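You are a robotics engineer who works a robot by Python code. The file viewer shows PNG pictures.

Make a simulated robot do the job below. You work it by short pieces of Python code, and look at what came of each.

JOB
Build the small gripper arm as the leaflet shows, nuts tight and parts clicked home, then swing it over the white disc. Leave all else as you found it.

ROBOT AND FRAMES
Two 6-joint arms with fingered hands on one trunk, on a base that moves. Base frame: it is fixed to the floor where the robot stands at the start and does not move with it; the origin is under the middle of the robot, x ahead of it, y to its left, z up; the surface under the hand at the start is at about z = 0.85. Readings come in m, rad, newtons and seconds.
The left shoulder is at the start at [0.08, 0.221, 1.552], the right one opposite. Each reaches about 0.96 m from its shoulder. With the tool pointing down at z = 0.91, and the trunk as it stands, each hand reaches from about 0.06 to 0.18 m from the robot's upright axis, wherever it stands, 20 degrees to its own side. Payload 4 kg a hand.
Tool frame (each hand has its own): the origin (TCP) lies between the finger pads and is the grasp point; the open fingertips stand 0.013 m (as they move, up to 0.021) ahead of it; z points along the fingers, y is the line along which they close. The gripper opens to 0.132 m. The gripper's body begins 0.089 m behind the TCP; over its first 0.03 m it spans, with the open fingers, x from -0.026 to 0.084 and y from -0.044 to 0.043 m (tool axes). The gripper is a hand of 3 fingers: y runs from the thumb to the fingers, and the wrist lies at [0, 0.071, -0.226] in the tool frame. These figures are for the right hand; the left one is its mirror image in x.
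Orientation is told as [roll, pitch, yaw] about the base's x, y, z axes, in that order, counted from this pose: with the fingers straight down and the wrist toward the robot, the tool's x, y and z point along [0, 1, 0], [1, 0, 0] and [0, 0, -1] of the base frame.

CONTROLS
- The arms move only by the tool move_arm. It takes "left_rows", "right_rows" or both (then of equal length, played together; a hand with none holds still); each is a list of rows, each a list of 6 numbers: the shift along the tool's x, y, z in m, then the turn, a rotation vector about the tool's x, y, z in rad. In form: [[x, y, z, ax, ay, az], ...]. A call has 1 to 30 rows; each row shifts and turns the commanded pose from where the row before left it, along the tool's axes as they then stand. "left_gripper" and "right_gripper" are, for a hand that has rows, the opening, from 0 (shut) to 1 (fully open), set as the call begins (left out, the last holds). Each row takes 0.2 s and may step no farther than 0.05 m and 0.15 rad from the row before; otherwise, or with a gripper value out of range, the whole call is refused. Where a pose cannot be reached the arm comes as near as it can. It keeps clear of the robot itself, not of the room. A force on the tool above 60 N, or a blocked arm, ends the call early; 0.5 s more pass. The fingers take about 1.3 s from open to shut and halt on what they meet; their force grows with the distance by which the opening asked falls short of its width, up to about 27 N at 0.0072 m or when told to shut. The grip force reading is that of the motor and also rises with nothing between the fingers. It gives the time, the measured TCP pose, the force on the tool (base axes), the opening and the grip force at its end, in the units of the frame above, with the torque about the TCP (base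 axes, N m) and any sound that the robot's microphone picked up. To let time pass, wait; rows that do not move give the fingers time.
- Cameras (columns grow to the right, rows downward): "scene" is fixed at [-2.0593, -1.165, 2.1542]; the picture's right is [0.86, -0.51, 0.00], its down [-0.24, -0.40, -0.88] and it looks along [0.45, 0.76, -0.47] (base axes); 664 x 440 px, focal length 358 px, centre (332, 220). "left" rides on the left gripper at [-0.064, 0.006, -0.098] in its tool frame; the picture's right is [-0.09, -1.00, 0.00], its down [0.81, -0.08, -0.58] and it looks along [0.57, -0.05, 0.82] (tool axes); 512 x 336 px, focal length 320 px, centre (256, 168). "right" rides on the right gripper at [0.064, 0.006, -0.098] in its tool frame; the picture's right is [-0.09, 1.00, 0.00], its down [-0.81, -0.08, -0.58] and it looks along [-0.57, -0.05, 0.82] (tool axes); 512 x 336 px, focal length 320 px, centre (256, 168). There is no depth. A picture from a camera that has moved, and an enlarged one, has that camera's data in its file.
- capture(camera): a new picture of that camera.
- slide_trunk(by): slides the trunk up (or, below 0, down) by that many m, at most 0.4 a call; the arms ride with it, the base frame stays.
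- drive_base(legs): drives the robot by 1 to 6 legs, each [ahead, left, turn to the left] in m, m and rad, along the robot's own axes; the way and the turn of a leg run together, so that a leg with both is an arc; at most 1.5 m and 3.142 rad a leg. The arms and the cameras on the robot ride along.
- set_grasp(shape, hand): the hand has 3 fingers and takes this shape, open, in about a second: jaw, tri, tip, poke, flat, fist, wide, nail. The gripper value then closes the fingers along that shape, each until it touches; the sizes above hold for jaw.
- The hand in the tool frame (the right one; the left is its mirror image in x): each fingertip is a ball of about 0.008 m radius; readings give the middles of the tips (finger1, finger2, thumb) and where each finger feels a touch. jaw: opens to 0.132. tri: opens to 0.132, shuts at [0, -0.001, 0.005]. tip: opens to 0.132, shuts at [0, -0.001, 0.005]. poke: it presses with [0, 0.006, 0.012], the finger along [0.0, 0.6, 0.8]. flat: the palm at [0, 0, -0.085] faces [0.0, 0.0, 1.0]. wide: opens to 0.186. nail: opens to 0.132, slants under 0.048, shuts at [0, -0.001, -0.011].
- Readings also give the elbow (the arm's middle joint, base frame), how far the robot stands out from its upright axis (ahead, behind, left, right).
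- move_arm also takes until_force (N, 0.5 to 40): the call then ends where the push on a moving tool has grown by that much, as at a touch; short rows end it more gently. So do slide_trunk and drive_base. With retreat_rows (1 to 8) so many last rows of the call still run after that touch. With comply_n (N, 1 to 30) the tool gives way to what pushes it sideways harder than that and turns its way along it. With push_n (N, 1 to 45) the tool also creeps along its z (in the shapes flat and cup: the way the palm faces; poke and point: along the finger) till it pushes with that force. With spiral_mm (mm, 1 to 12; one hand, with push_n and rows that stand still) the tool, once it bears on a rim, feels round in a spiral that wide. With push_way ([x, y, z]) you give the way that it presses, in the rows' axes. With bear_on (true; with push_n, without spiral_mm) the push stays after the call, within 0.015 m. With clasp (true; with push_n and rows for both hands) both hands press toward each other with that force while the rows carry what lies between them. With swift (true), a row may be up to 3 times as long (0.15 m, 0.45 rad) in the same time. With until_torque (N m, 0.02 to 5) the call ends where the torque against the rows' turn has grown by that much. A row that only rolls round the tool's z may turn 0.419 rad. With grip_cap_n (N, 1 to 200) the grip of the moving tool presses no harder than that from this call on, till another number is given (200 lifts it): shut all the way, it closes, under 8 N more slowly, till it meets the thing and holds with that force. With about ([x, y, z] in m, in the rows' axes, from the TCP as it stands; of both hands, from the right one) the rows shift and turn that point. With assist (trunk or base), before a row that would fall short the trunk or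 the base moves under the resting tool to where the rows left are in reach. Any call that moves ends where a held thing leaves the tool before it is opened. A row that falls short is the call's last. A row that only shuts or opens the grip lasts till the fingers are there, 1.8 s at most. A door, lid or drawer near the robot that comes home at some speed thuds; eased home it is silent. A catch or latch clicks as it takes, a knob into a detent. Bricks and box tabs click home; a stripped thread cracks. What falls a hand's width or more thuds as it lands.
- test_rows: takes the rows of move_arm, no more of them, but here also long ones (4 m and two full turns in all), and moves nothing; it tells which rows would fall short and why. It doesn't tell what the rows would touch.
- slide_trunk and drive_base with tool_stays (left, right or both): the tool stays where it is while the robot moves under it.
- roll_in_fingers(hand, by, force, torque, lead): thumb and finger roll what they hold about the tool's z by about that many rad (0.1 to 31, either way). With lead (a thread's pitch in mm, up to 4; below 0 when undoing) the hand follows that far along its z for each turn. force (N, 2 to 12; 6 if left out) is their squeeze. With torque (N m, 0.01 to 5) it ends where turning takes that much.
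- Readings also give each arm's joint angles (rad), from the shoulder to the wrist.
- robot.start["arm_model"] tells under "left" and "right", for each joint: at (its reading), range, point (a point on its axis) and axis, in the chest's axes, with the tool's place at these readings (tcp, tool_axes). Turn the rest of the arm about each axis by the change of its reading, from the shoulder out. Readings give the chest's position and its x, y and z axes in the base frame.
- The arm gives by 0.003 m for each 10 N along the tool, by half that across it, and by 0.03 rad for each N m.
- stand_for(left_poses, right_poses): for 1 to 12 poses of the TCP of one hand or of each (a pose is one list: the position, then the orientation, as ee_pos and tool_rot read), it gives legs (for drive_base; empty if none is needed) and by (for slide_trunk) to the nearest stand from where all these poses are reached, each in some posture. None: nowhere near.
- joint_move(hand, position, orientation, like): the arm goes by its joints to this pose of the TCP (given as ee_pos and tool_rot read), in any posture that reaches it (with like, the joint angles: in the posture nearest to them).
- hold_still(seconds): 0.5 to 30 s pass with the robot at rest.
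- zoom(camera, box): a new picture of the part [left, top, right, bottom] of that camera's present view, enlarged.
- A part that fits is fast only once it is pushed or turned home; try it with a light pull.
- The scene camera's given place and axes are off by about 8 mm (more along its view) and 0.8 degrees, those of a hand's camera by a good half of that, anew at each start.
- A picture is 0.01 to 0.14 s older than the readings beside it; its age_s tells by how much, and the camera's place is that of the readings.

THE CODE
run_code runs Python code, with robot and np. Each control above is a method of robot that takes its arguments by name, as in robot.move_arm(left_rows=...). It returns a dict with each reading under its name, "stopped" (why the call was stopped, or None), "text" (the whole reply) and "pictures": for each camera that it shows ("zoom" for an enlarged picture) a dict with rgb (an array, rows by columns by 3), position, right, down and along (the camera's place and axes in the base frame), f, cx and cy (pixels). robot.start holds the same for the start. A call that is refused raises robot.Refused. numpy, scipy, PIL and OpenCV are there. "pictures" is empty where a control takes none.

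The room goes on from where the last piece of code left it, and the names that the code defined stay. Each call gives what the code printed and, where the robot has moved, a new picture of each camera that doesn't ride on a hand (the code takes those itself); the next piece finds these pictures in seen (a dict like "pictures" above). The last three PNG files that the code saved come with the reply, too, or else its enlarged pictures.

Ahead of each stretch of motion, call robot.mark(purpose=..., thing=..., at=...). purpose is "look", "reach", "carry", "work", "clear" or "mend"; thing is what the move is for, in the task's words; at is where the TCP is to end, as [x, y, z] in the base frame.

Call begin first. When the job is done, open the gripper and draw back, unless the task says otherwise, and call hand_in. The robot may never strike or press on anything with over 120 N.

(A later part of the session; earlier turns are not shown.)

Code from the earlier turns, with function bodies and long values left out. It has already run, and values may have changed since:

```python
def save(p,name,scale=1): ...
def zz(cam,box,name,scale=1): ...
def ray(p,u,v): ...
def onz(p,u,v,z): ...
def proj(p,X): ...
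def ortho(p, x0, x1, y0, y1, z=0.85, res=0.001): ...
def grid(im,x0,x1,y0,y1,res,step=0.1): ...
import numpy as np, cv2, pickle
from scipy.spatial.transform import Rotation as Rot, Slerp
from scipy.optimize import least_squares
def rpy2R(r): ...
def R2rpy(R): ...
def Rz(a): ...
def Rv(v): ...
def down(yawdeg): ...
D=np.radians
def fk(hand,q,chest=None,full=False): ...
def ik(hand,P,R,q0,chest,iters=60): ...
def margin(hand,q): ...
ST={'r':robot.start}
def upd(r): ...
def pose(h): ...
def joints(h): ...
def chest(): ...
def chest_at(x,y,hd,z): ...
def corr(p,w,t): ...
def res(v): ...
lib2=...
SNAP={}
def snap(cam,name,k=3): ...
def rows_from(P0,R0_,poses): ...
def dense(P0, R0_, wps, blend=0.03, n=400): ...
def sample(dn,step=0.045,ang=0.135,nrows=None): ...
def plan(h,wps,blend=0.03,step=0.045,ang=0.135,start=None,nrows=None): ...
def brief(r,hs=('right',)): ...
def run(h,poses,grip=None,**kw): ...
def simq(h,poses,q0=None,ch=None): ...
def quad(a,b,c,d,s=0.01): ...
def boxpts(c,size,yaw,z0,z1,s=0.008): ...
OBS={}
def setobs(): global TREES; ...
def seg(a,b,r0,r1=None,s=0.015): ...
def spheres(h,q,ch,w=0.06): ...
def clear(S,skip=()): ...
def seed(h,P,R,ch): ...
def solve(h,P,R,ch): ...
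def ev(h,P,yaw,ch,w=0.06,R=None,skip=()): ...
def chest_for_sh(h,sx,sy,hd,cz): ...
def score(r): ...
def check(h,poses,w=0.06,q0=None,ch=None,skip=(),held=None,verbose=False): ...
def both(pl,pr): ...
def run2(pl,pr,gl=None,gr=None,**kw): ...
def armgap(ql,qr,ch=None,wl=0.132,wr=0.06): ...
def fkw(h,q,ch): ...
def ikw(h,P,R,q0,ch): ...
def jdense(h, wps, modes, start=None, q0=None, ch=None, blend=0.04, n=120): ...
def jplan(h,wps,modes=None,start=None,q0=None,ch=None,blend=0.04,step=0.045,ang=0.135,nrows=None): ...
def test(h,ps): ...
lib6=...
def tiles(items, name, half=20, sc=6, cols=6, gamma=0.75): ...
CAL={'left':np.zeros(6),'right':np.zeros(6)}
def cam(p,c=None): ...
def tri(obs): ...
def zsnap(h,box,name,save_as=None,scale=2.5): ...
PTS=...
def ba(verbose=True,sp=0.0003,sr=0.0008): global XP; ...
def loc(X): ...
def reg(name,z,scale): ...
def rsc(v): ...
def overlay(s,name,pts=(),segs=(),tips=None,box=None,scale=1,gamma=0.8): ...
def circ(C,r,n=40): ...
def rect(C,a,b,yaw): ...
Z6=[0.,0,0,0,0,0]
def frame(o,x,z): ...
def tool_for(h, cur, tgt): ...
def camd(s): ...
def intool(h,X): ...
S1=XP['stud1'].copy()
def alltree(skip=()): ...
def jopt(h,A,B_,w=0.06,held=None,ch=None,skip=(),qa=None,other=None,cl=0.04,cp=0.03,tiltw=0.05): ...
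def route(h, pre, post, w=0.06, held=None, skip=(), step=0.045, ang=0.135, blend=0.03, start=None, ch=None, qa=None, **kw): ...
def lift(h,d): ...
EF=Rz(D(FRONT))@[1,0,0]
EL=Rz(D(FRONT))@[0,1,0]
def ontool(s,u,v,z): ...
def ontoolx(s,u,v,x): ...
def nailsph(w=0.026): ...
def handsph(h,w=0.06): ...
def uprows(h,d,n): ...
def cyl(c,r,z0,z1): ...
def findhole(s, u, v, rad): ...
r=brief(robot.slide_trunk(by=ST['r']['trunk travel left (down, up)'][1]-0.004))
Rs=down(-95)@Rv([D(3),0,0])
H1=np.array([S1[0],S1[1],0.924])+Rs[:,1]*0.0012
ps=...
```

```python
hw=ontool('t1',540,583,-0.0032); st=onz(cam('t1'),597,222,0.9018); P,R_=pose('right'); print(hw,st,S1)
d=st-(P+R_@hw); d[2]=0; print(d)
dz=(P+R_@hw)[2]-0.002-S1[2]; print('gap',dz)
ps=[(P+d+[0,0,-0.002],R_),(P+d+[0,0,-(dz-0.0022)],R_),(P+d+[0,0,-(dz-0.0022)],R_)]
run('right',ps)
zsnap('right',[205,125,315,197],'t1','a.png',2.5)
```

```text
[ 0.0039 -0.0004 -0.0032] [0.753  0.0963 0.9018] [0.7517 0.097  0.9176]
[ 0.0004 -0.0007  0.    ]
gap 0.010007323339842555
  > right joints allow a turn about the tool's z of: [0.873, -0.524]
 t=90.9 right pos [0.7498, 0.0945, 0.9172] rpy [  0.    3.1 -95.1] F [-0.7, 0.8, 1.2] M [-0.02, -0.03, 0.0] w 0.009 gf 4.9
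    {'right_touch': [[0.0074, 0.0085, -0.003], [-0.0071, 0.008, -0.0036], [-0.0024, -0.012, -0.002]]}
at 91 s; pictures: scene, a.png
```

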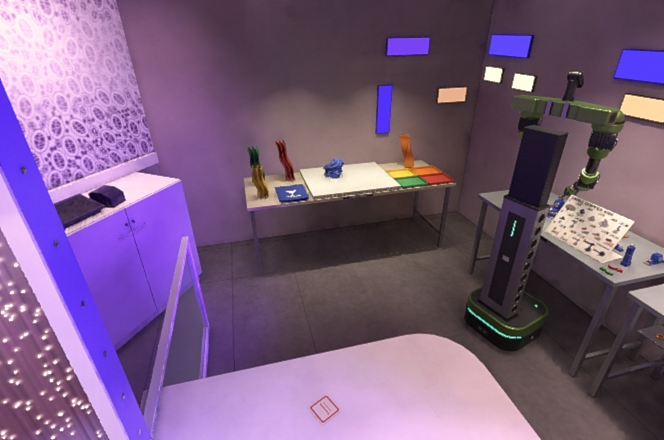

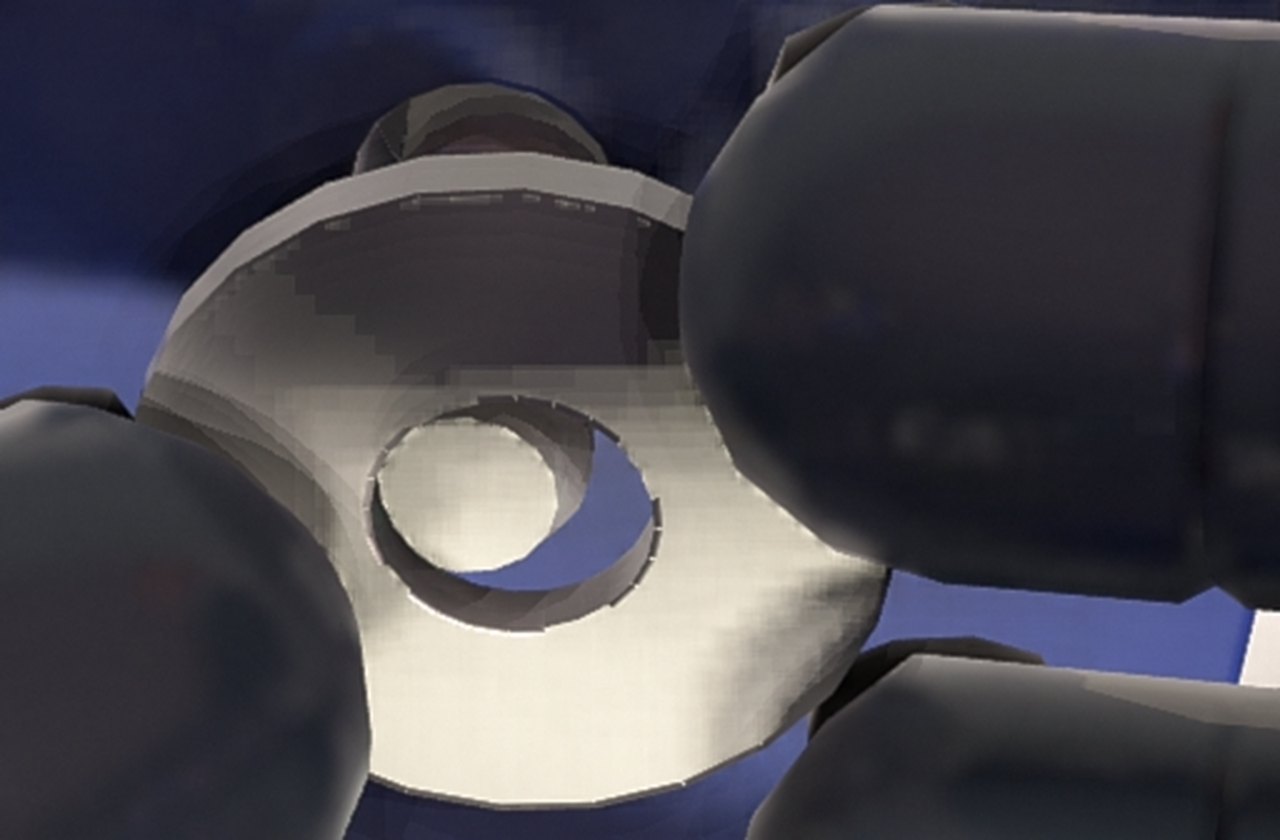

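```python
z=robot.zoom(camera='right',box=[205,125,315,197]); print([k for k in z.keys()])
MOUNT={}
for h,s in [('right','R0'),('left','L0')]:
    p=SNAP[s]; Cw=np.array([p['right'],p['down'],p['along']]).T
    Ms=[];Ts=[]
    for s2,p in SNAP.items():
        if p['cam']==h and s2[0] in 'RL':
            Cw=np.array([p['right'],p['down'],p['along']]).T; Ms.append(p['R'].T@Cw); Ts.append(p['R'].T@(p['position']-p['P']))
    Ts=np.array(Ts); print(h,np.round(Ts*1000,1).tolist())
    MOUNT[h]=(np.median(Ts,0),Rot.from_matrix(np.median(np.array(Ms),0)).as_matrix())
def pose_from_pic(p):
    t,Mx=MOUNT[p['cam']]; R=Rot.from_matrix(np.array([p['right'],p['down'],p['along']]).T).as_matrix()@Mx.T
    return np.array(p['position'])-R@t,R
print(pose_from_pic(SNAP['t1'])[0],SNAP['t1']['P'])
r=brief(robot.move_arm(right_rows=[[-0.0005,-0.0015,0,0,0,0],Z6,Z6]))
zsnap('right',[205,125,315,197],'t1','a.png',2.5); print(pose_from_pic(SNAP['t1'])[0])
```

```text
['stopped', 'text', '4.65 times; it has an f, cx and cy of its own', 'pictures']
right [[63.5, 5.8, -99.0], [61.3, 6.6, -97.5], [64.1, 3.3, -96.1], [62.8, 5.2, -96.7], [62.5, 7.7, -97.9], [63.6, 4.0, -98.5], [64.2, 7.0, -97.1], [63.8, 5.7, -97.9], [63.3, 5.0, -97.7], [63.9, 4.2, -98.0], [62.3, 6.5, -97.1]]
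left [[-62.6, 6.5, -98.7], [-64.5, 6.8, -96.3], [-65.2, 6.3, -98.3], [-65.3, 4.2, -97.9], [-65.3, 4.2, -97.9]]
[0.7516 0.0939 0.9158] [0.7498 0.0945 0.9172]
  > right joints allow a turn about the tool's z of: [0.873, -0.524]
 t=91.6 right pos [0.751, 0.0969, 0.9156] rpy [  0.    3.1 -95.1] F [0.1, 0.9, 0.1] M [0.0, 0.03, 0.0] w 0.009 gf 5.2
    {'right_mean force': [-0.23, 0.14, -0.17], 'right_touch': [[0.0074, 0.0079, -0.0033], [-0.0068, 0.0081, -0.0026], [-0.0021, -0.0121, -0.0025]]}
[0.7526 0.0956 0.9151]
at 92 s; pictures: scene, a.png
```

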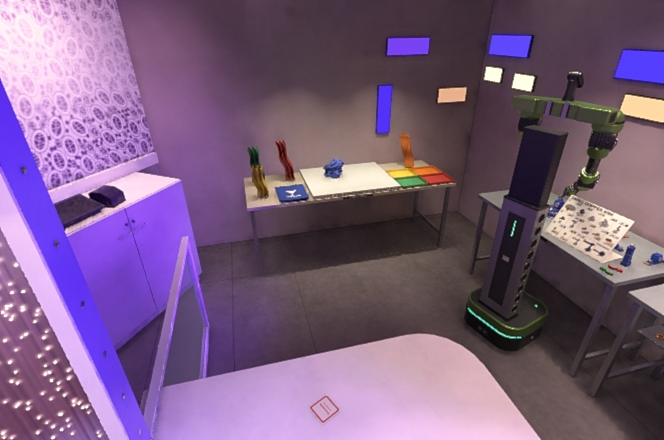

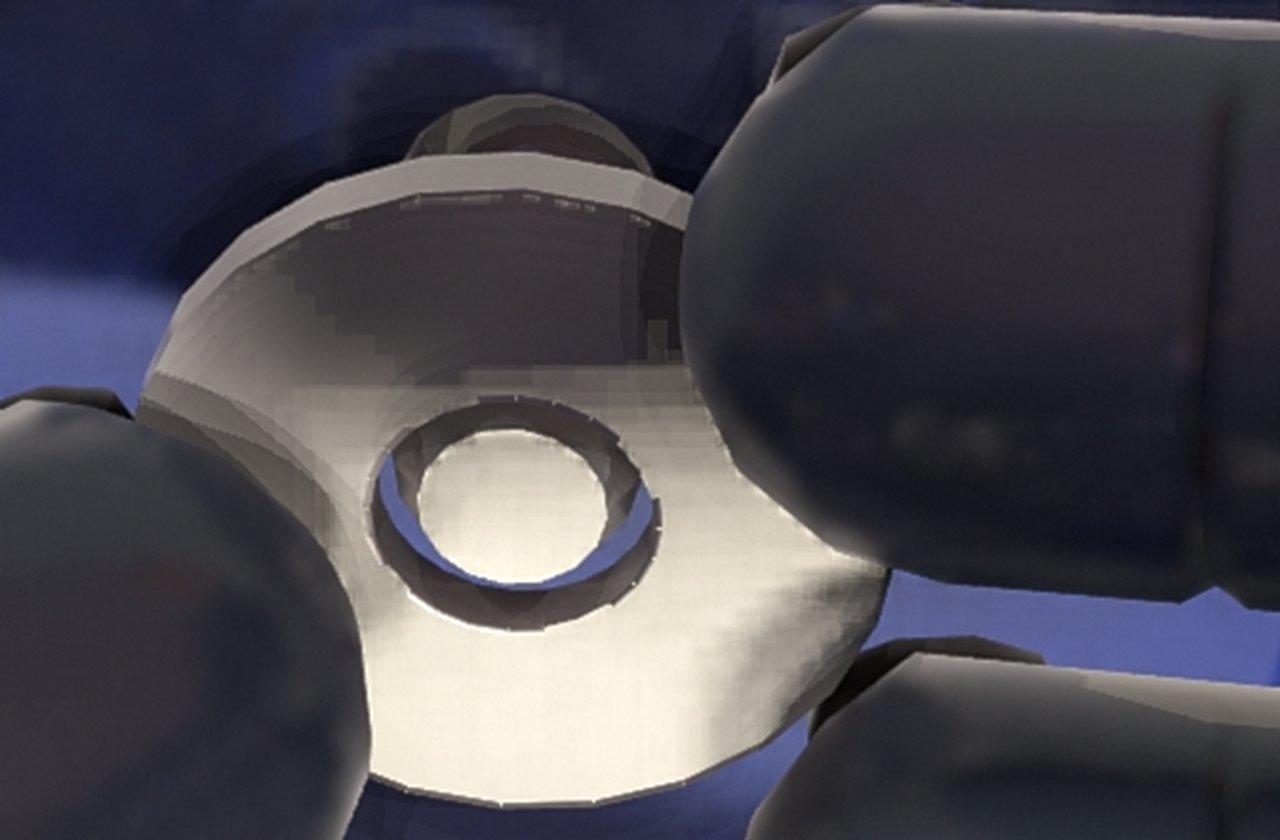

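```python
MOUNT['right']=(np.array([0.0638,0.0059,-0.0979]),MOUNT['right'][1]); MOUNT['left']=(np.array([-0.0638,0.0059,-0.0979]),MOUNT['left'][1])
for p in SNAP.values():
    if p['cam']!='scene': p['Pread']=p['P']; p['P'],p['R']=pose_from_pic(p)
lib6=lib6.replace("p['P'],p['R']=pose(h)","p['P'],p['R']=pose_from_pic(p)"); lib2=lib2.replace("p['P'],p['R']=pose(cam)","p['P'],p['R']=pose_from_pic(p)")
_C=dict(CAL); _S=dict(SNAP); exec(lib6); exec(lib2); CAL.update(_C); SNAP.update(_S)
def vrows(h,dzs,first=(0,0,0)):
    R=pose(h)[1]; dn=R.T@np.array([0,0,-1.])
    return [[*(dn*dz+(np.array(first) if i==0 else 0)),0,0,0] for i,dz in enumerate(dzs)]
def fl(rows): return [[float(v) for v in r] for r in rows]
r=brief(robot.move_arm(right_rows=fl(vrows('right',[0.002,0.002]+[0.003]*5)),until_force=3))
zsnap('right',[150,100,370,245],'t1','a.png',2.5)
```

```text
STOPPED: stopped in row 7 (right hand): the force on the tool changed by as much as was asked; the commanded pose now lies on the row's line, as far along as the tool got
  > right joints allow a turn about the tool's z of: [0.873, -0.349]
  > stopped in row 7 (right hand): the force on the tool changed by as much as was asked; the commanded pose now lies on the row's line, as far along as the tool got
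 t=93.8 right pos [0.7502, 0.0967, 0.9014] rpy [  0.    3.1 -95.1] F [1.4, 0.1, 0.1] M [0.02, 0.0, -0.01] w 0.0101 gf 4.9
    {'right_touch': [[0.0071, 0.0067, -0.0032], [-0.0062, 0.0081, -0.0028], [-0.0019, -0.011, -0.0015]]}
at 94 s; pictures: scene, a.png
```

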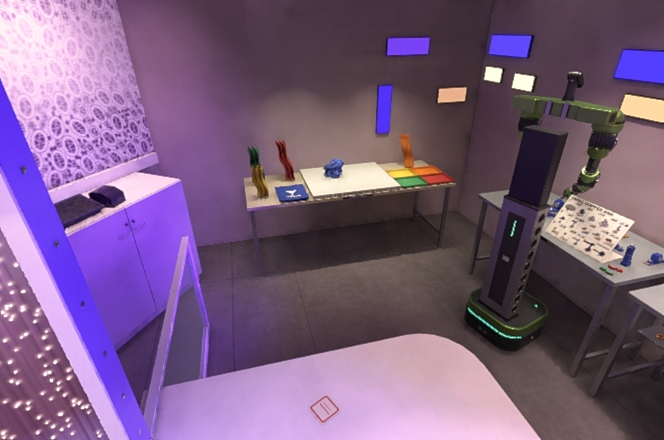

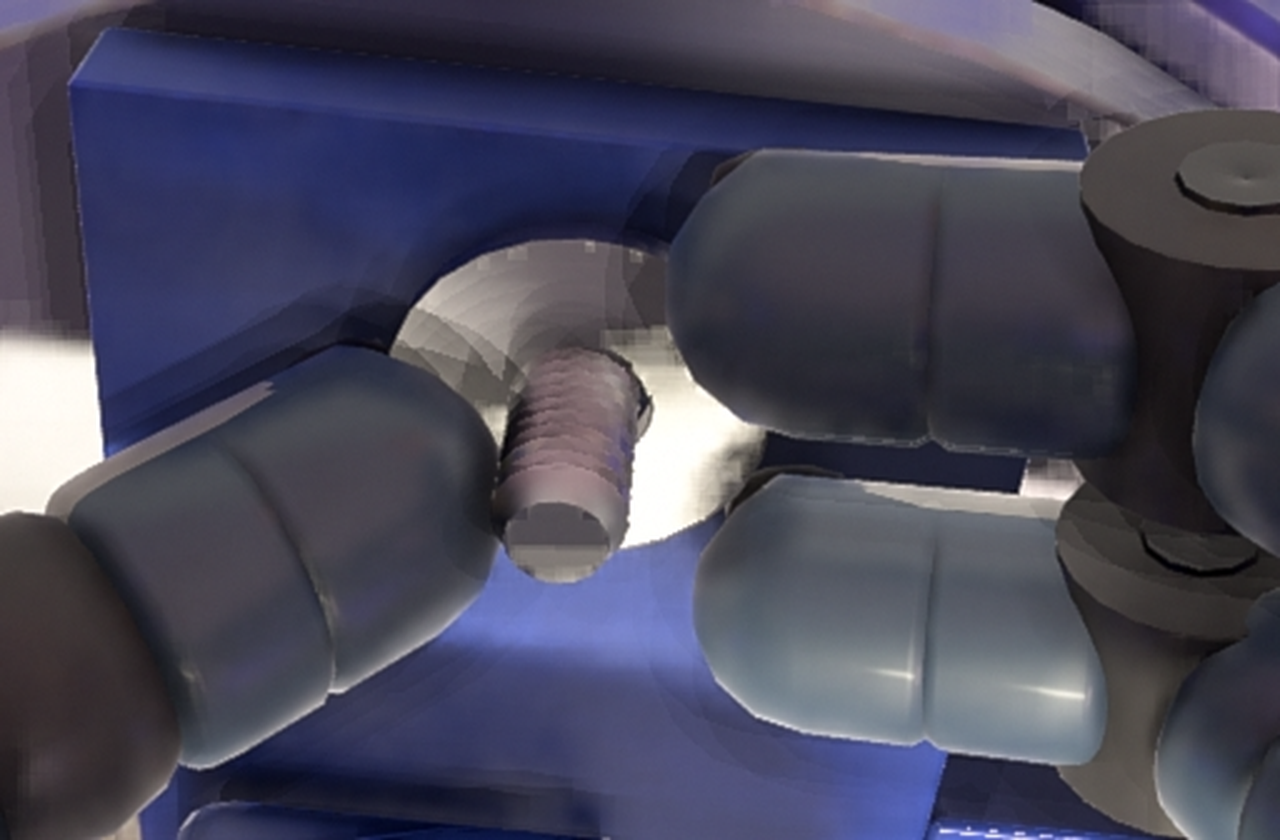

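```python
robot.mark(purpose='clear',thing='washer',at=list(pose('right')[0]+[0,0,0.035]))
r=brief(robot.move_arm(right_rows=[[0,0,-0.001,0,0,0],Z6],right_gripper=0.024/0.132))
zsnap('right',[150,100,370,245],'t1','a.png',2)
N1=XP['nut1'].copy(); HN=np.array([N1[0],N1[1],0.925]); P,R_=pose('right')
up=uprows('right',0.034,2)
ps=up+route('right',[(P+[0,0,0.045]-0.008*EL-0.02*EF,R_)],[(HN,down(-102))],w=0.024,blend=0.015,start=up[-1])
check('right',ps,0.024); test('right',ps)
robot.mark(purpose='reach',thing='first nut',at=[N1[0],N1[1],0.874])
run('right',ps)
r=brief(robot.set_grasp(shape='tip',hand='right')); print(r['right_fingertips'])
snap('right','R11')
```

```text
> right joints allow a turn about the tool's z of: [0.873, -0.349]
 t=95.1 right pos [0.7504, 0.0967, 0.9015] rpy [  0.    3.1 -95.1] F [-0.3, 0.0, -0.3] M [0.03, -0.02, -0.02] w 0.0239 gf 0.1
right: 11 rows, ikerr 0.0000, margin 0.59 @10, clear 0.009 tt @0, dq 0.11
  test: every row is in reach
  > right joints allow a turn about the tool's z of: [1.222, -0.873]
 t=98.5 right pos [0.7942, -0.2384, 0.9254] rpy [  -0.1   -0.2 -101.6] F [-0.4, -0.3, -0.1] M [-0.01, 0.02, 0.0] w 0.0239 gf 0.1
 t=99.4 right pos [0.7943, -0.2375, 0.9237] rpy [  -0.1   -0.2 -101.6] F [-0.8, 0.3, -0.2] M [0.0, 0.01, 0.0] w 0.132 gf 0.1
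[[0.0113, 0.0727, 0.005], [-0.0118, 0.0727, 0.006], [-0.0003, -0.0733, 0.0054]]
at 99 s; pictures: scene, a.png, R11.png
```

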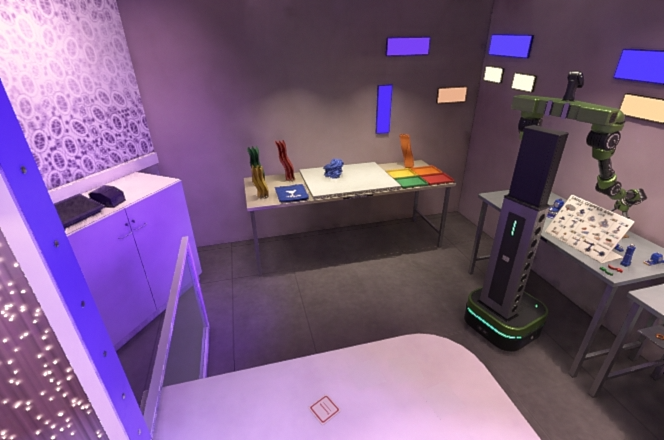

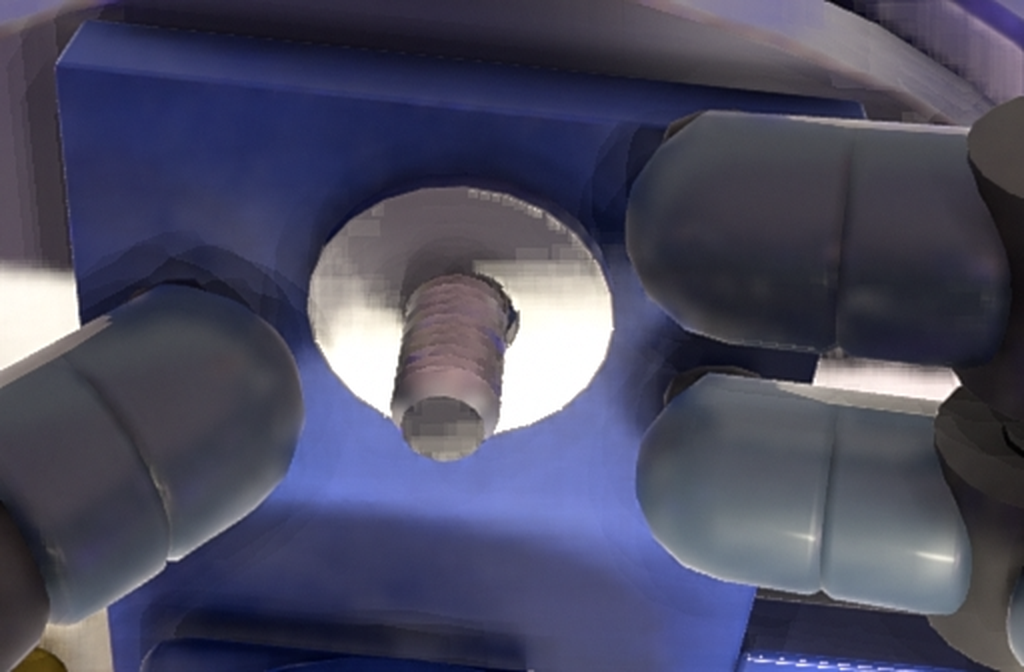

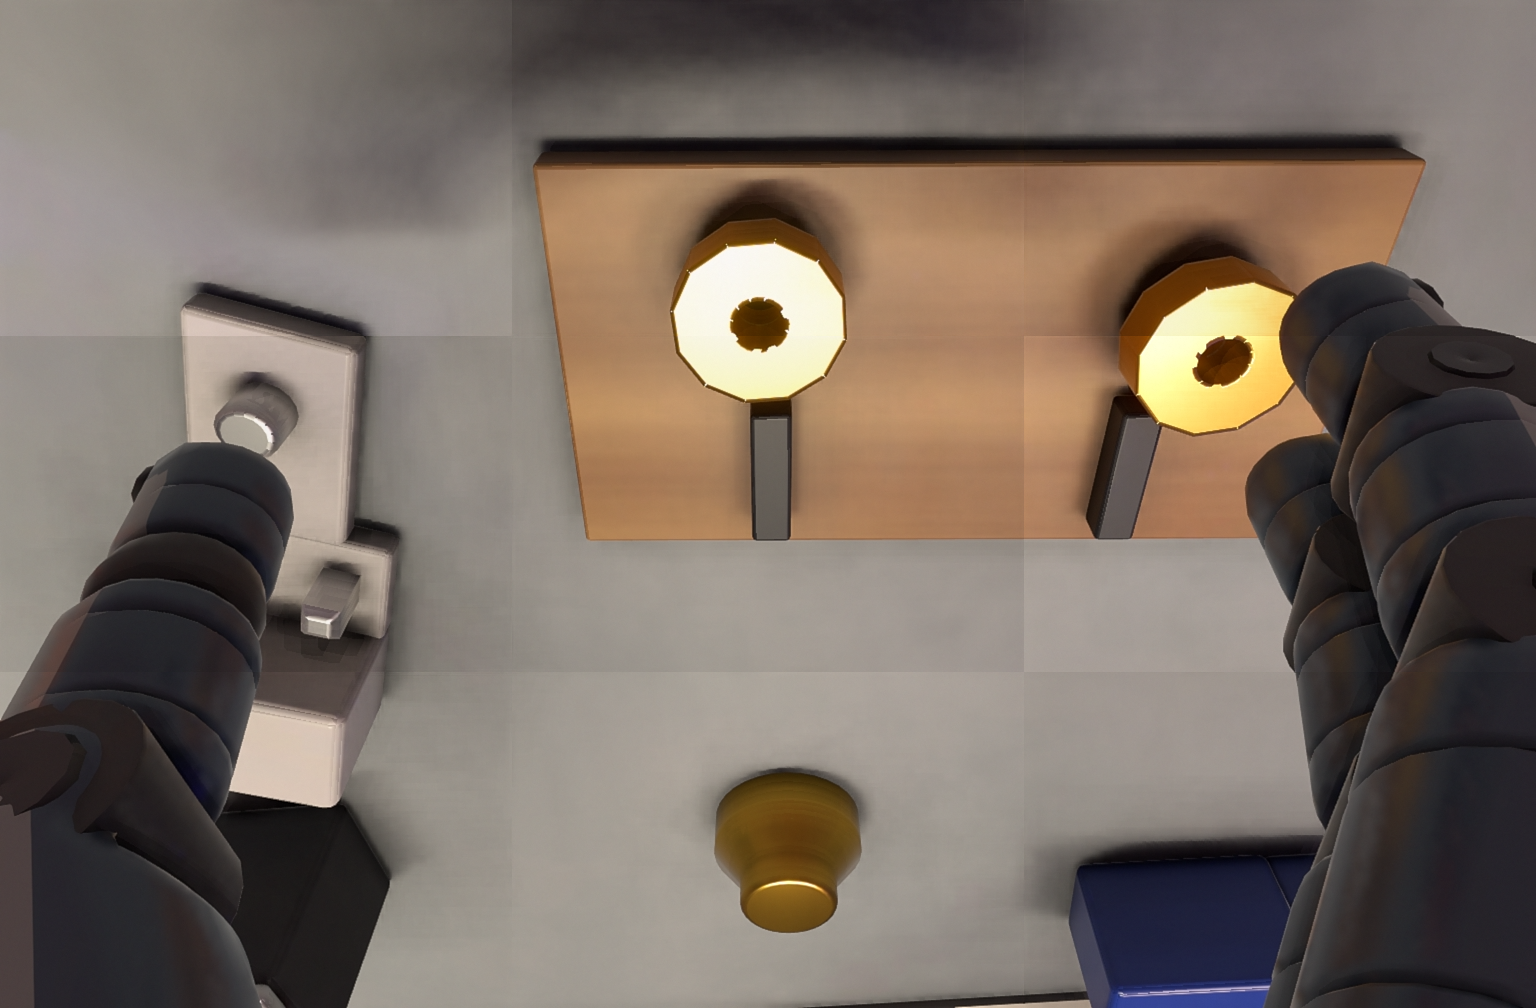

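```python
for k,uv in dict(trayFL=(534,167),trayFR=(1426,161),trayNL=(586,540),nut1=(760,324),nut2=(1223,361),ppeg=(245,434),palmc=(181,306)).items():
    print(k,proj(cam('R11'),XP[k])-uv); PTS[k]['R11']=uv
KNOWNZ={'trayFL':(0.8570,0.0005)}
ba(False,0.0007,0.002)
for k in ['nut1','nut2','stud1','stud2','trayFL']: print(k,XP[k])
for g,d in DP.items(): print(g[0],np.array(g[1]),np.round(d*1000,1))
c=camd('R11'); o,d=ray(c,765,218); 
# head's lower edge: radius 0.015 toward the camera side
for z in [0.860,0.862,0.864,0.866]: print(z,np.linalg.norm((onz(c,765,218,z)-XP['nut1'])[:2]))
print('top edge',np.linalg.norm((onz(c,765,241,XP['nut1'][2])-XP['nut1'])[:2]))
```

```text
trayFL [ 1.9927 -4.557 ]
trayFR [ 7.9197 -4.2217]
trayNL [3.8769 1.0113]
nut1 [ 4.4522 -2.0351]
nut2 [ 9.6178 -1.4985]
ppeg [1.0402 0.4056]
palmc [ 1.7436 -0.811 ]
left  [-6.12  0.2  -5.31  1.38  2.11  4.8 ] +- [2.2 2.6 2.3 1.3 1.1 1.3]
right [ 4.07 -7.05  2.83  2.83  2.41  0.58] +- [1.4 2.  2.1 0.5 0.4 0.7]
rms px {'L1': 0.38, 'L2': 0.25, 'L3': 0.27, 'L4': 0.11, 'R0': 0.38, 'R1': 0.18, 'R10': 0.28, 'R11': 0.34, 'R2': 0.29, 'R3': 0.11, 'R5': 0.07, 'R6': 0.05, 'R7': 0.03, 'R9': 0.48}
nut1 [ 0.7934 -0.2371  0.8734]
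nut2 [ 0.7635 -0.311   0.8735]
stud1 [0.7515 0.0971 0.918 ]
stud2 [0.6358 0.1297 0.918 ]
trayFL [ 0.8247 -0.2069  0.857 ]
left [0.7195 0.1307 1.2507] [ 0.2 -1.1  0.1  0.2  0.   0.3]
left [0.7814 0.3407 1.0798] [-0.2  0.   0.8  0.3 -0.8 -0.7]
left [0.7861 0.3417 1.0787] [-0.5 -0.5  0.4 -0.1  0.2  0.2]
left [0.7861 0.3418 1.0788] [-0.2  1.2 -1.  -0.4  0.1  0.1]
right [ 0.6453 -0.444   1.0721] [-2.4  1.3  0.7 -0.3 -0.6 -0.3]
right [ 0.65   -0.4438  1.0718] [-0.3 -0.4 -1.   0.2 -0.3  0.2]
right [ 0.6756 -0.1377  1.0497] [-0.3 -0.6  1.   0.  -0.  -0.1]
right [0.6911 0.1138 0.9928] [ 0.2  0.3  0.3 -0.2  0.2 -0.4]
right [0.6935 0.1118 0.9749] [-0.  -0.7 -0.3  0.4 -0.1 -0.1]
right [0.6956 0.1107 0.9472] [ 0.3 -0.1  0.1  0.1  0.3  0.1]
right [ 0.7128 -0.4817  0.9029] [ 0.6  0.1 -0.3 -0.   0.4  0.2]
right [ 0.7573 -0.2297  0.895 ] [ 0.5  0.4 -1.7 -0.8  0.   0.1]
right [ 0.7577 -0.2279  0.9241] [ 1.1  0.4 -0.9  0.3  0.6 -0.3]
right [ 0.7949 -0.2369  0.9231] [ 0.1  0.8  1.9  0.1 -0.2  0.7]
0.86 0.013360237548628294
0.862 0.014042405563013694
0.864 0.014724690748809503
0.866 0.015407077539609257
top edge 0.014242620458502293
at 99 s; pictures: none, as the robot has not moved
```

```python
def rel_target(s,X):
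    # world target corrected so that the move is relative to the picture's own pose
    p=SNAP[s]; return np.array(X)-p['P']+pose(p['cam'])[0]
N=onz(cam('R11'),760,324,XP['nut1'][2]); Rn=down(-102)
T=rel_target('R11',N-Rn[:,1]*0.0015); T[2]=0.8745
ps=plan('right',[(T+[0,0,0.025],Rn),(T,Rn)],step=0.012,blend=0.005); ps=[ps[0]]+ps
check('right',ps,0.04,skip=('nut1','tray')); test('right',ps)
r=run('right',ps,grip=0.04/0.132,until_force=4); print(r['right_fingertips'])
zsnap('right',[140,80,380,240],'t1','a.png',2.5); overlay('t1','a.png',tips=r['right_fingertips'],pts=[N])
```

```text
right: 7 rows, ikerr 0.0000, margin 0.55 @6, clear 0.018 ridges @6, dq 0.07
  test: every row is in reach
  > right joints allow a turn about the tool's z of: [1.222, -0.175]
 t=102.2 right pos [0.7923, -0.2352, 0.8738] rpy [   0.1    0.1 -102.1] F [0.6, 0.5, 0.2] M [0.0, -0.01, -0.01] w 0.0409 gf 0.0
[[0.0118, 0.0285, 0.0062], [-0.0117, 0.0281, 0.0052], [0.0, -0.0292, 0.0046]]
at 102 s; pictures: scene, a.png
```

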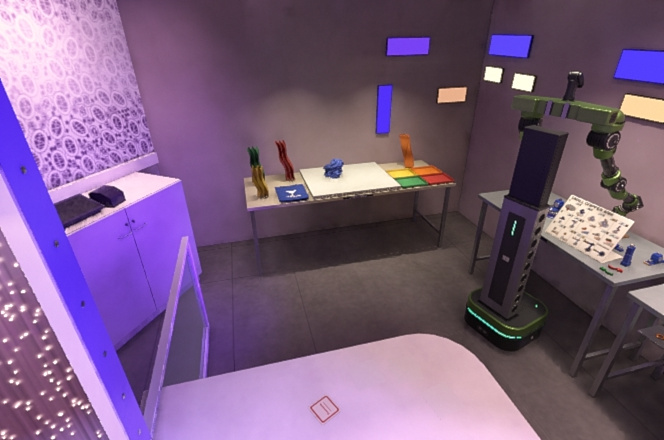

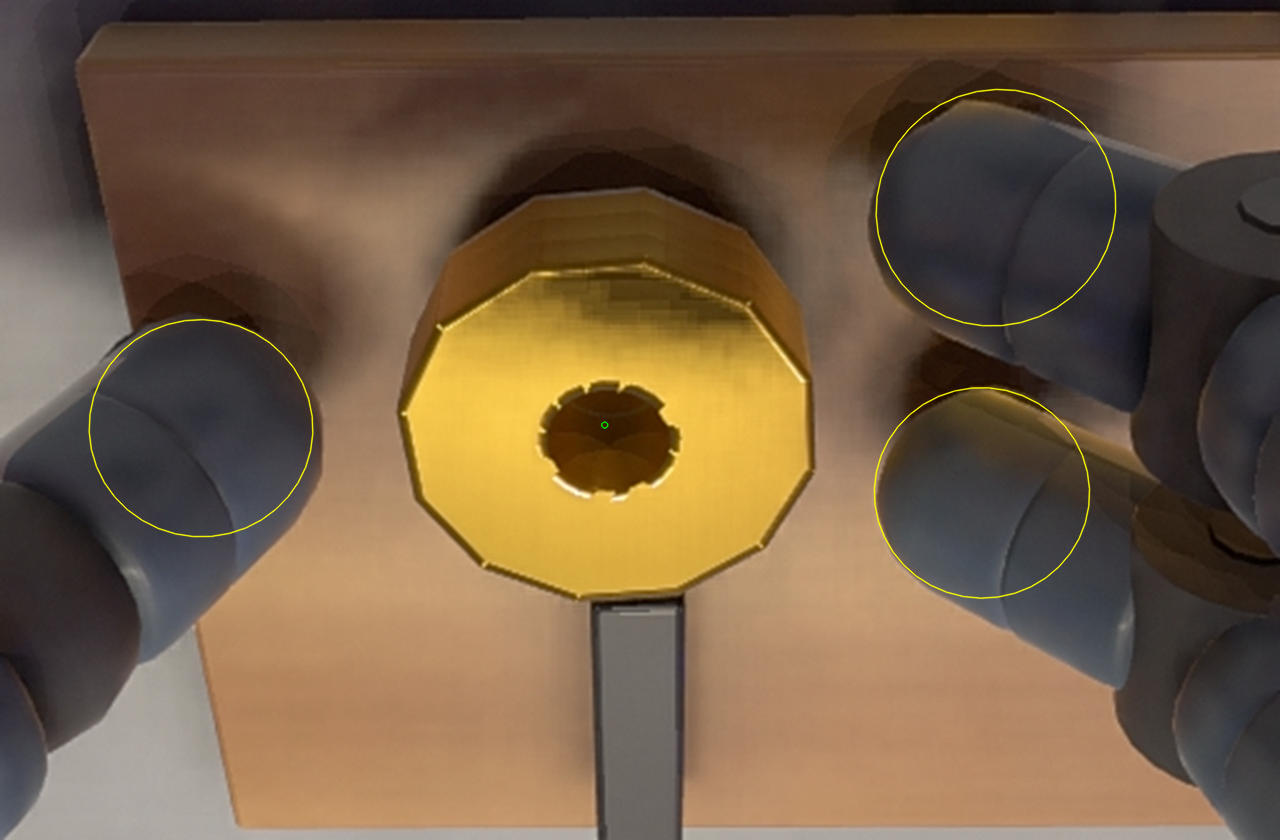

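```python
r=brief(robot.move_arm(right_rows=[Z6],right_gripper=0.0,grip_cap_n=14)); print(r['right_fingertips'])
zsnap('right',[140,80,380,240],'t1','a.png',2.5)
OBS.pop('nut1'); setobs()
S1=XP['stud1'].copy(); S2=XP['stud2'].copy()
Rs=down(-98); H1=np.array([S1[0],S1[1],0.955])-Rs[:,1]*0.0015
held=np.array([[0,0.0015,0.006,0.016]])
up=uprows('right',0.03,2)
ps=up+route('right',[],[(H1+[0,0,0.015],Rs),(H1,Rs)],w=0.028,held=held,blend=0.02,start=up[-1])
check('right',ps,0.028,held=held); test('right',ps)
```

```text
> right joints allow a turn about the tool's z of: [1.222, -0.175]
 t=103.6 right pos [0.7925, -0.2351, 0.874] rpy [   0.2    0.1 -102.1] F [0.3, 0.3, 0.9] M [-0.01, 0.0, -0.01] w 0.0224 gf 8.6
    {'right_mean force': [0.1, 0.21, 0.15], 'right_touch': [[0.0064, 0.0149, 0.0051], [-0.0075, 0.0137, 0.0051], [0.0006, -0.0129, 0.0046]]}
[[0.012, 0.0177, 0.0047], [-0.0124, 0.019, 0.005], [0.0, -0.0187, 0.0038]]
right: 11 rows, ikerr 0.0000, margin 0.62 @3, clear 0.007 tray @0, dq 0.13
  test: every row is in reach
at 104 s; pictures: scene, a.png
```

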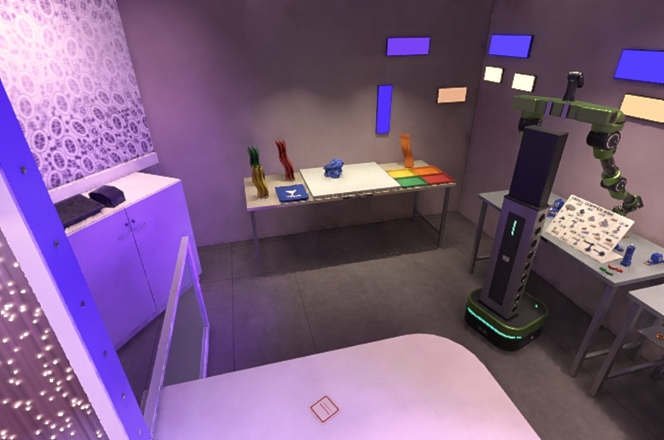

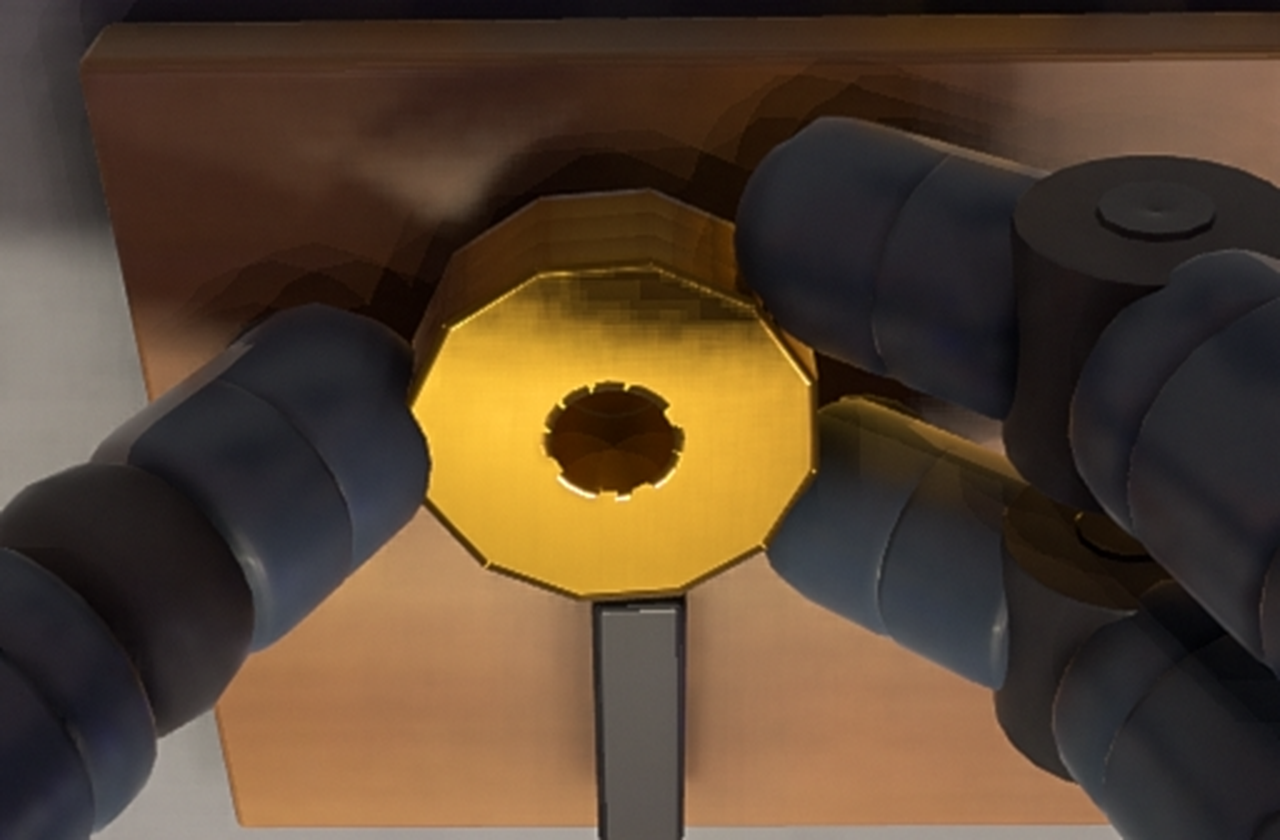

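```python
print('nut top in tool',ontool('t1',614,440,SNAP['t1']['P'][2]-0.8734),SNAP['t1']['P'])
robot.mark(purpose='carry',thing='nut onto the far stud',at=[S1[0],S1[1],0.932])
run('right',ps)
zsnap('right',[140,40,380,200],'t1','a.png',2.5); print(SNAP['t1']['P'],proj(cam('t1'),S1))
zsnap('left',[280,215,360,275],'t2','b.png',2.0)
```

```text
nut top in tool [-0.0013  0.0011  0.001 ] [ 0.7939 -0.2362  0.8744]
  > right joints allow a turn about the tool's z of: [0.698, -1.047]
 t=107.1 right pos [0.7523, 0.0976, 0.9569] rpy [ -0.3  -0.1 -98.2] F [0.0, -0.1, -0.5] M [-0.03, -0.01, 0.02] w 0.023 gf 14.0
    {'right_touch': [[0.0064, 0.0136, 0.0051], [-0.0085, 0.0125, 0.0059], [0.0005, -0.0122, 0.0029]]}
[0.7527 0.0979 0.9569] [614.1163 403.6042]
at 107 s; pictures: scene, a.png, b.png
```

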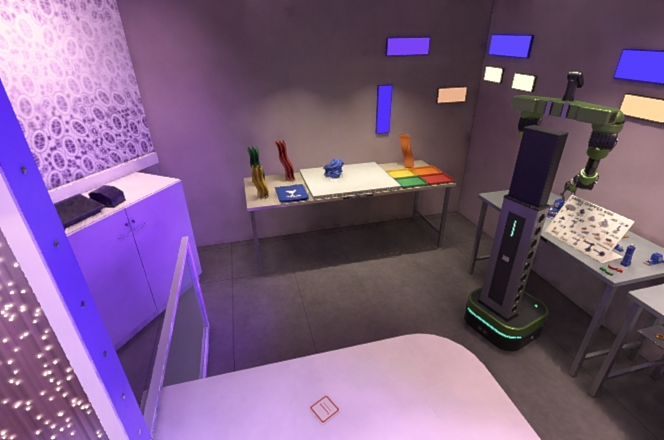

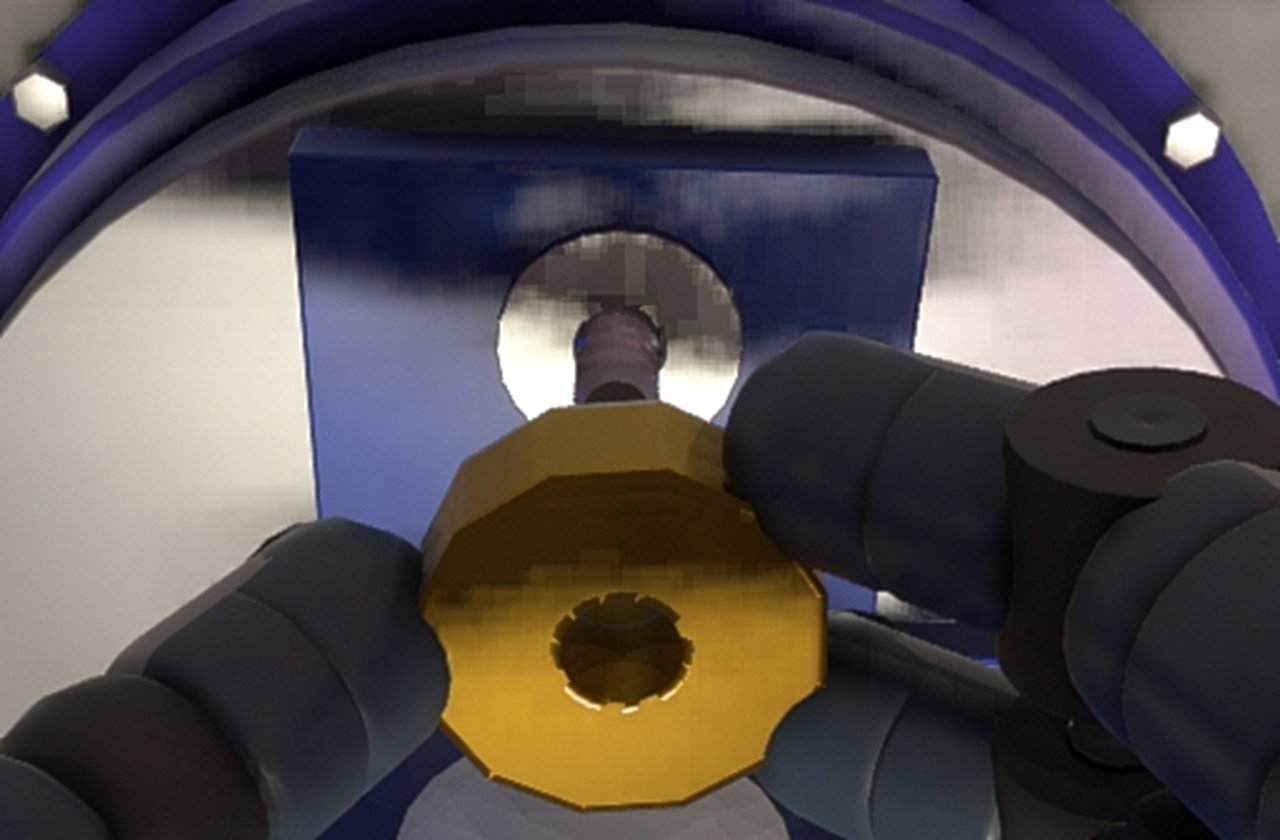

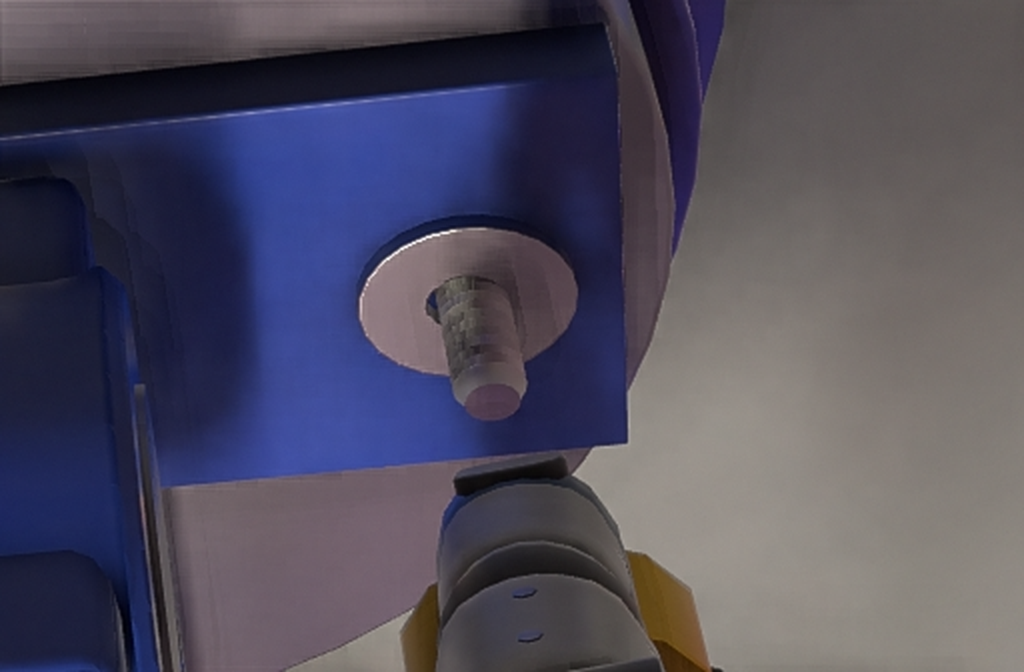

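```python
def tool_of(s,X):
    p=SNAP[s]; return p['R'].T@(np.array(X)-p['P'])
nt=ontool('t1',622,653,0.0008); c=cam('t1')
st=onz(c,615,410,S1[2]); ref=[onz(c,290,155,0.902),onz(c,937,177,0.902)]
print(nt,st,tool_of('t1',st),ref)
REF1=(st-ref[0],st-ref[1])
p=SNAP['t1']; d=st-(p['P']+p['R']@(nt+[0,0,0.0164])); print('world delta',d)
dt=p['R'].T@np.array([d[0],d[1],0]); gap=-d[2]
r=brief(robot.move_arm(right_rows=fl(vrows('right',[(gap-0.004)*0.4,(gap-0.004)*0.4,(gap-0.004)*0.2,0],dt))))
zsnap('right',[140,40,380,200],'t1','a.png',2.5); print(SNAP['t1']['P'],[proj(cam('t1'),x) for x in ref])
zsnap('left',[280,215,360,275],'t2','b.png',2.0)
```

```text
[-0.0015  0.0017  0.0008] [0.7509 0.0971 0.918 ] [-0.0014  0.001   0.0389] [array([0.7751, 0.1218, 0.902 ]), array([0.759 , 0.0647, 0.902 ])]
world delta [ 0.0001  0.0007 -0.0217]
  > right joints allow a turn about the tool's z of: [0.698, -0.873]
 t=108.0 right pos [0.7532, 0.1, 0.9387] rpy [ -0.3  -0.1 -98.2] F [0.2, -0.9, 0.0] M [-0.02, -0.02, 0.04] w 0.023 gf 13.3
    {'right_touch': [[0.0062, 0.0134, 0.0053], [-0.008, 0.0133, 0.0045], [0.0011, -0.0124, 0.0029]]}
[0.7545 0.0994 0.9385] [array([277.6639, 245.9584]), array([989.5929, 269.5008])]
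at 108 s; pictures: scene, a.png, b.png
```

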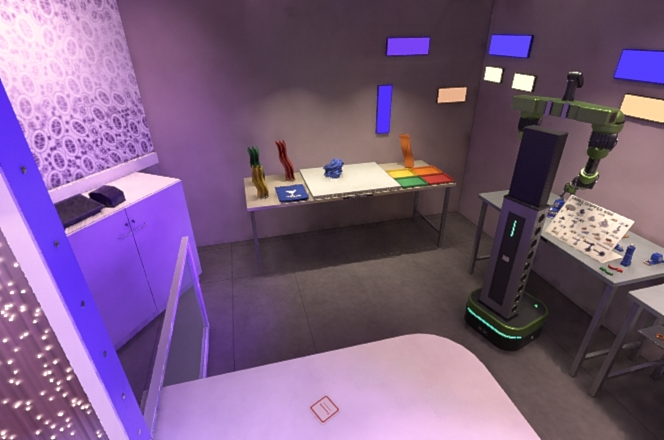

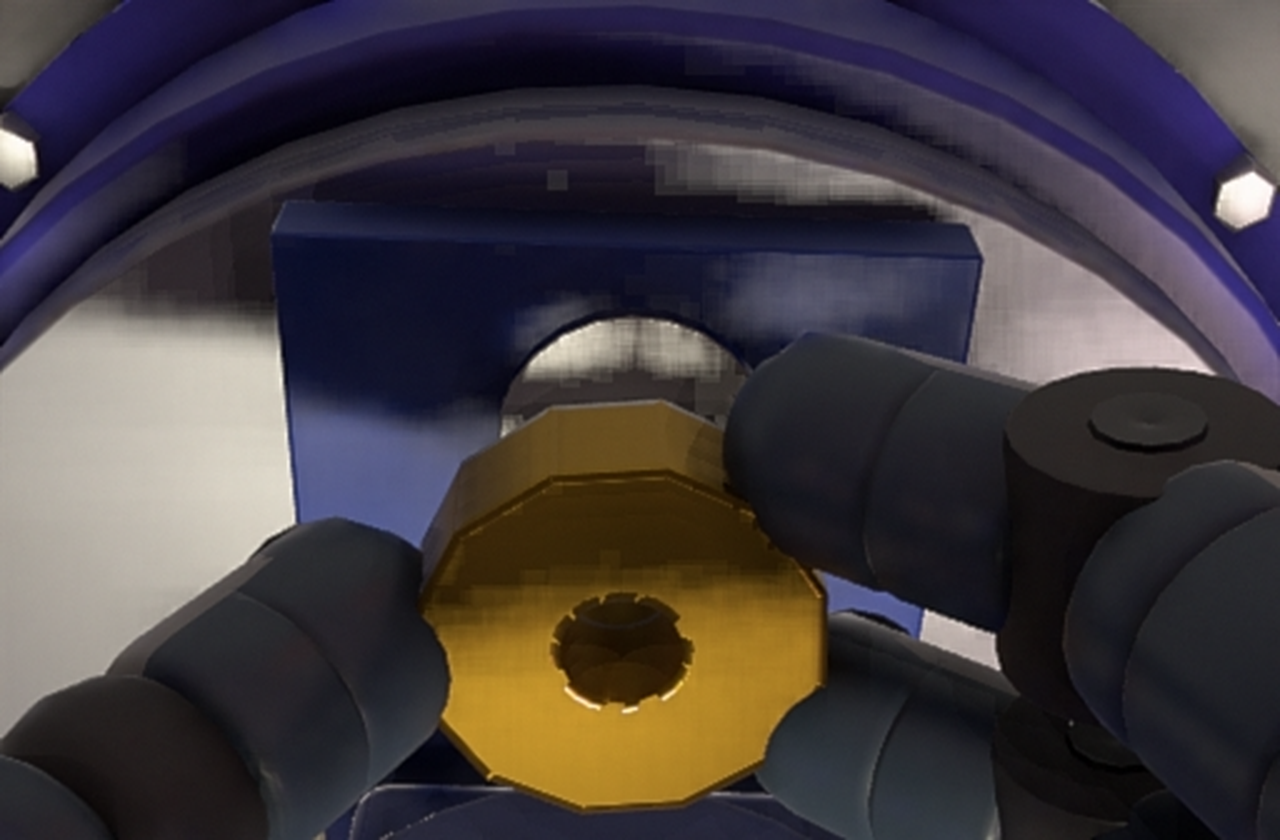

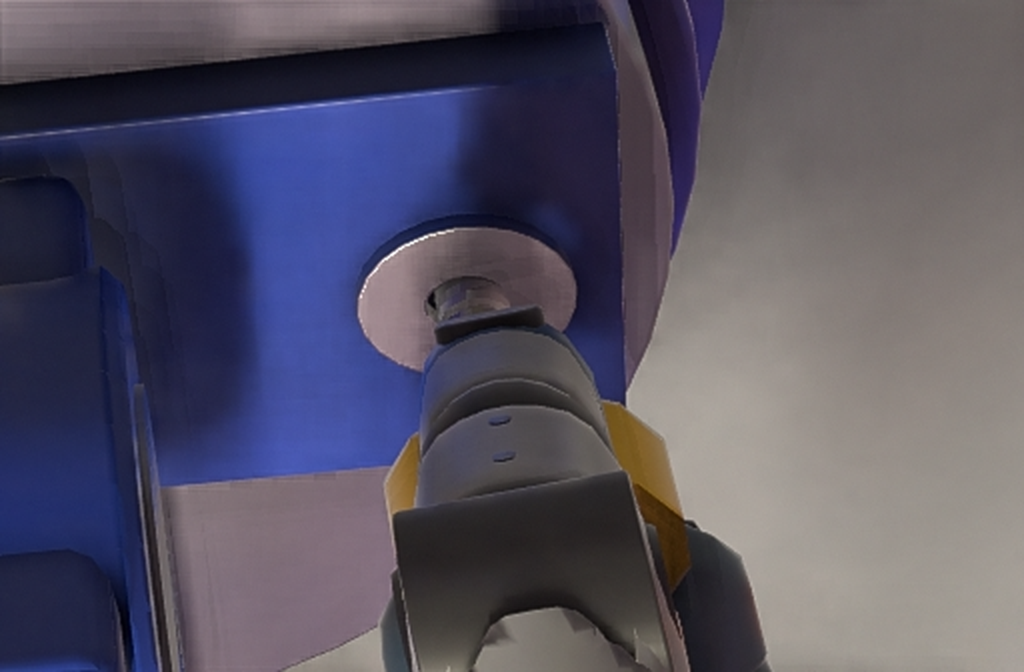

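```python
def locate(s,X,uv,sig=0.001,rot=0.002,pxs=1.5):
    p=cam(s); X=np.array(X); uv=np.array(uv,float)
    f=lambda v: np.r_[(proj(corr(p,v[:3],v[3:]),X)-uv).ravel()/pxs,v[:3]/rot,v[3:]/sig]
    r=least_squares(f,np.zeros(6),x_scale=0.001); v=r.x
    q=corr(p,v[:3],v[3:]); q['R']=Rv(v[:3])@p['R']; q['P']=q['position']+Rv(v[:3])@(p['P']-p['position'])
    print('locate: shift mm',np.round((q['P']-p['P'])*1000,1),'res',np.round(f(v)[:-6]*pxs,1))
    return q
q=locate('t1',ref,[(272,235),(982,260)])
d=st-(q['P']+q['R']@(nt+[0,0,0.0164])); print(d)
dt=q['R'].T@np.array([d[0],d[1],0])
r=brief(robot.move_arm(right_rows=fl(vrows('right',[0.0005,0.0015,0.002,0.002,0.002,0.002,0.002],dt*0.9)),until_force=4))
zsnap('right',[140,40,380,200],'t1','a.png',2.5); print(SNAP['t1']['P'],[proj(cam('t1'),x) for x in ref])
```

```text
locate: shift mm [-0.7 -0.4  0.8] res [-0.2  0.6  0.3 -0.4]
[-0.0011 -0.0003 -0.0041]
  > right joints allow a turn about the tool's z of: [0.698, -0.698]
 t=109.9 right pos [0.7523, 0.0984, 0.9268] rpy [ -0.3  -0.1 -98.2] F [-1.3, -1.3, 0.6] M [-0.02, 0.02, -0.02] w 0.023 gf 13.6
    {'right_touch': [[0.0065, 0.0144, 0.0058], [-0.0072, 0.0135, 0.0055], [0.0008, -0.0119, 0.0032]]}
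[0.7531 0.0979 0.9262] [array([227.1734, 294.2625]), array([997.0492, 319.837 ])]
at 110 s; pictures: scene, a.png
```

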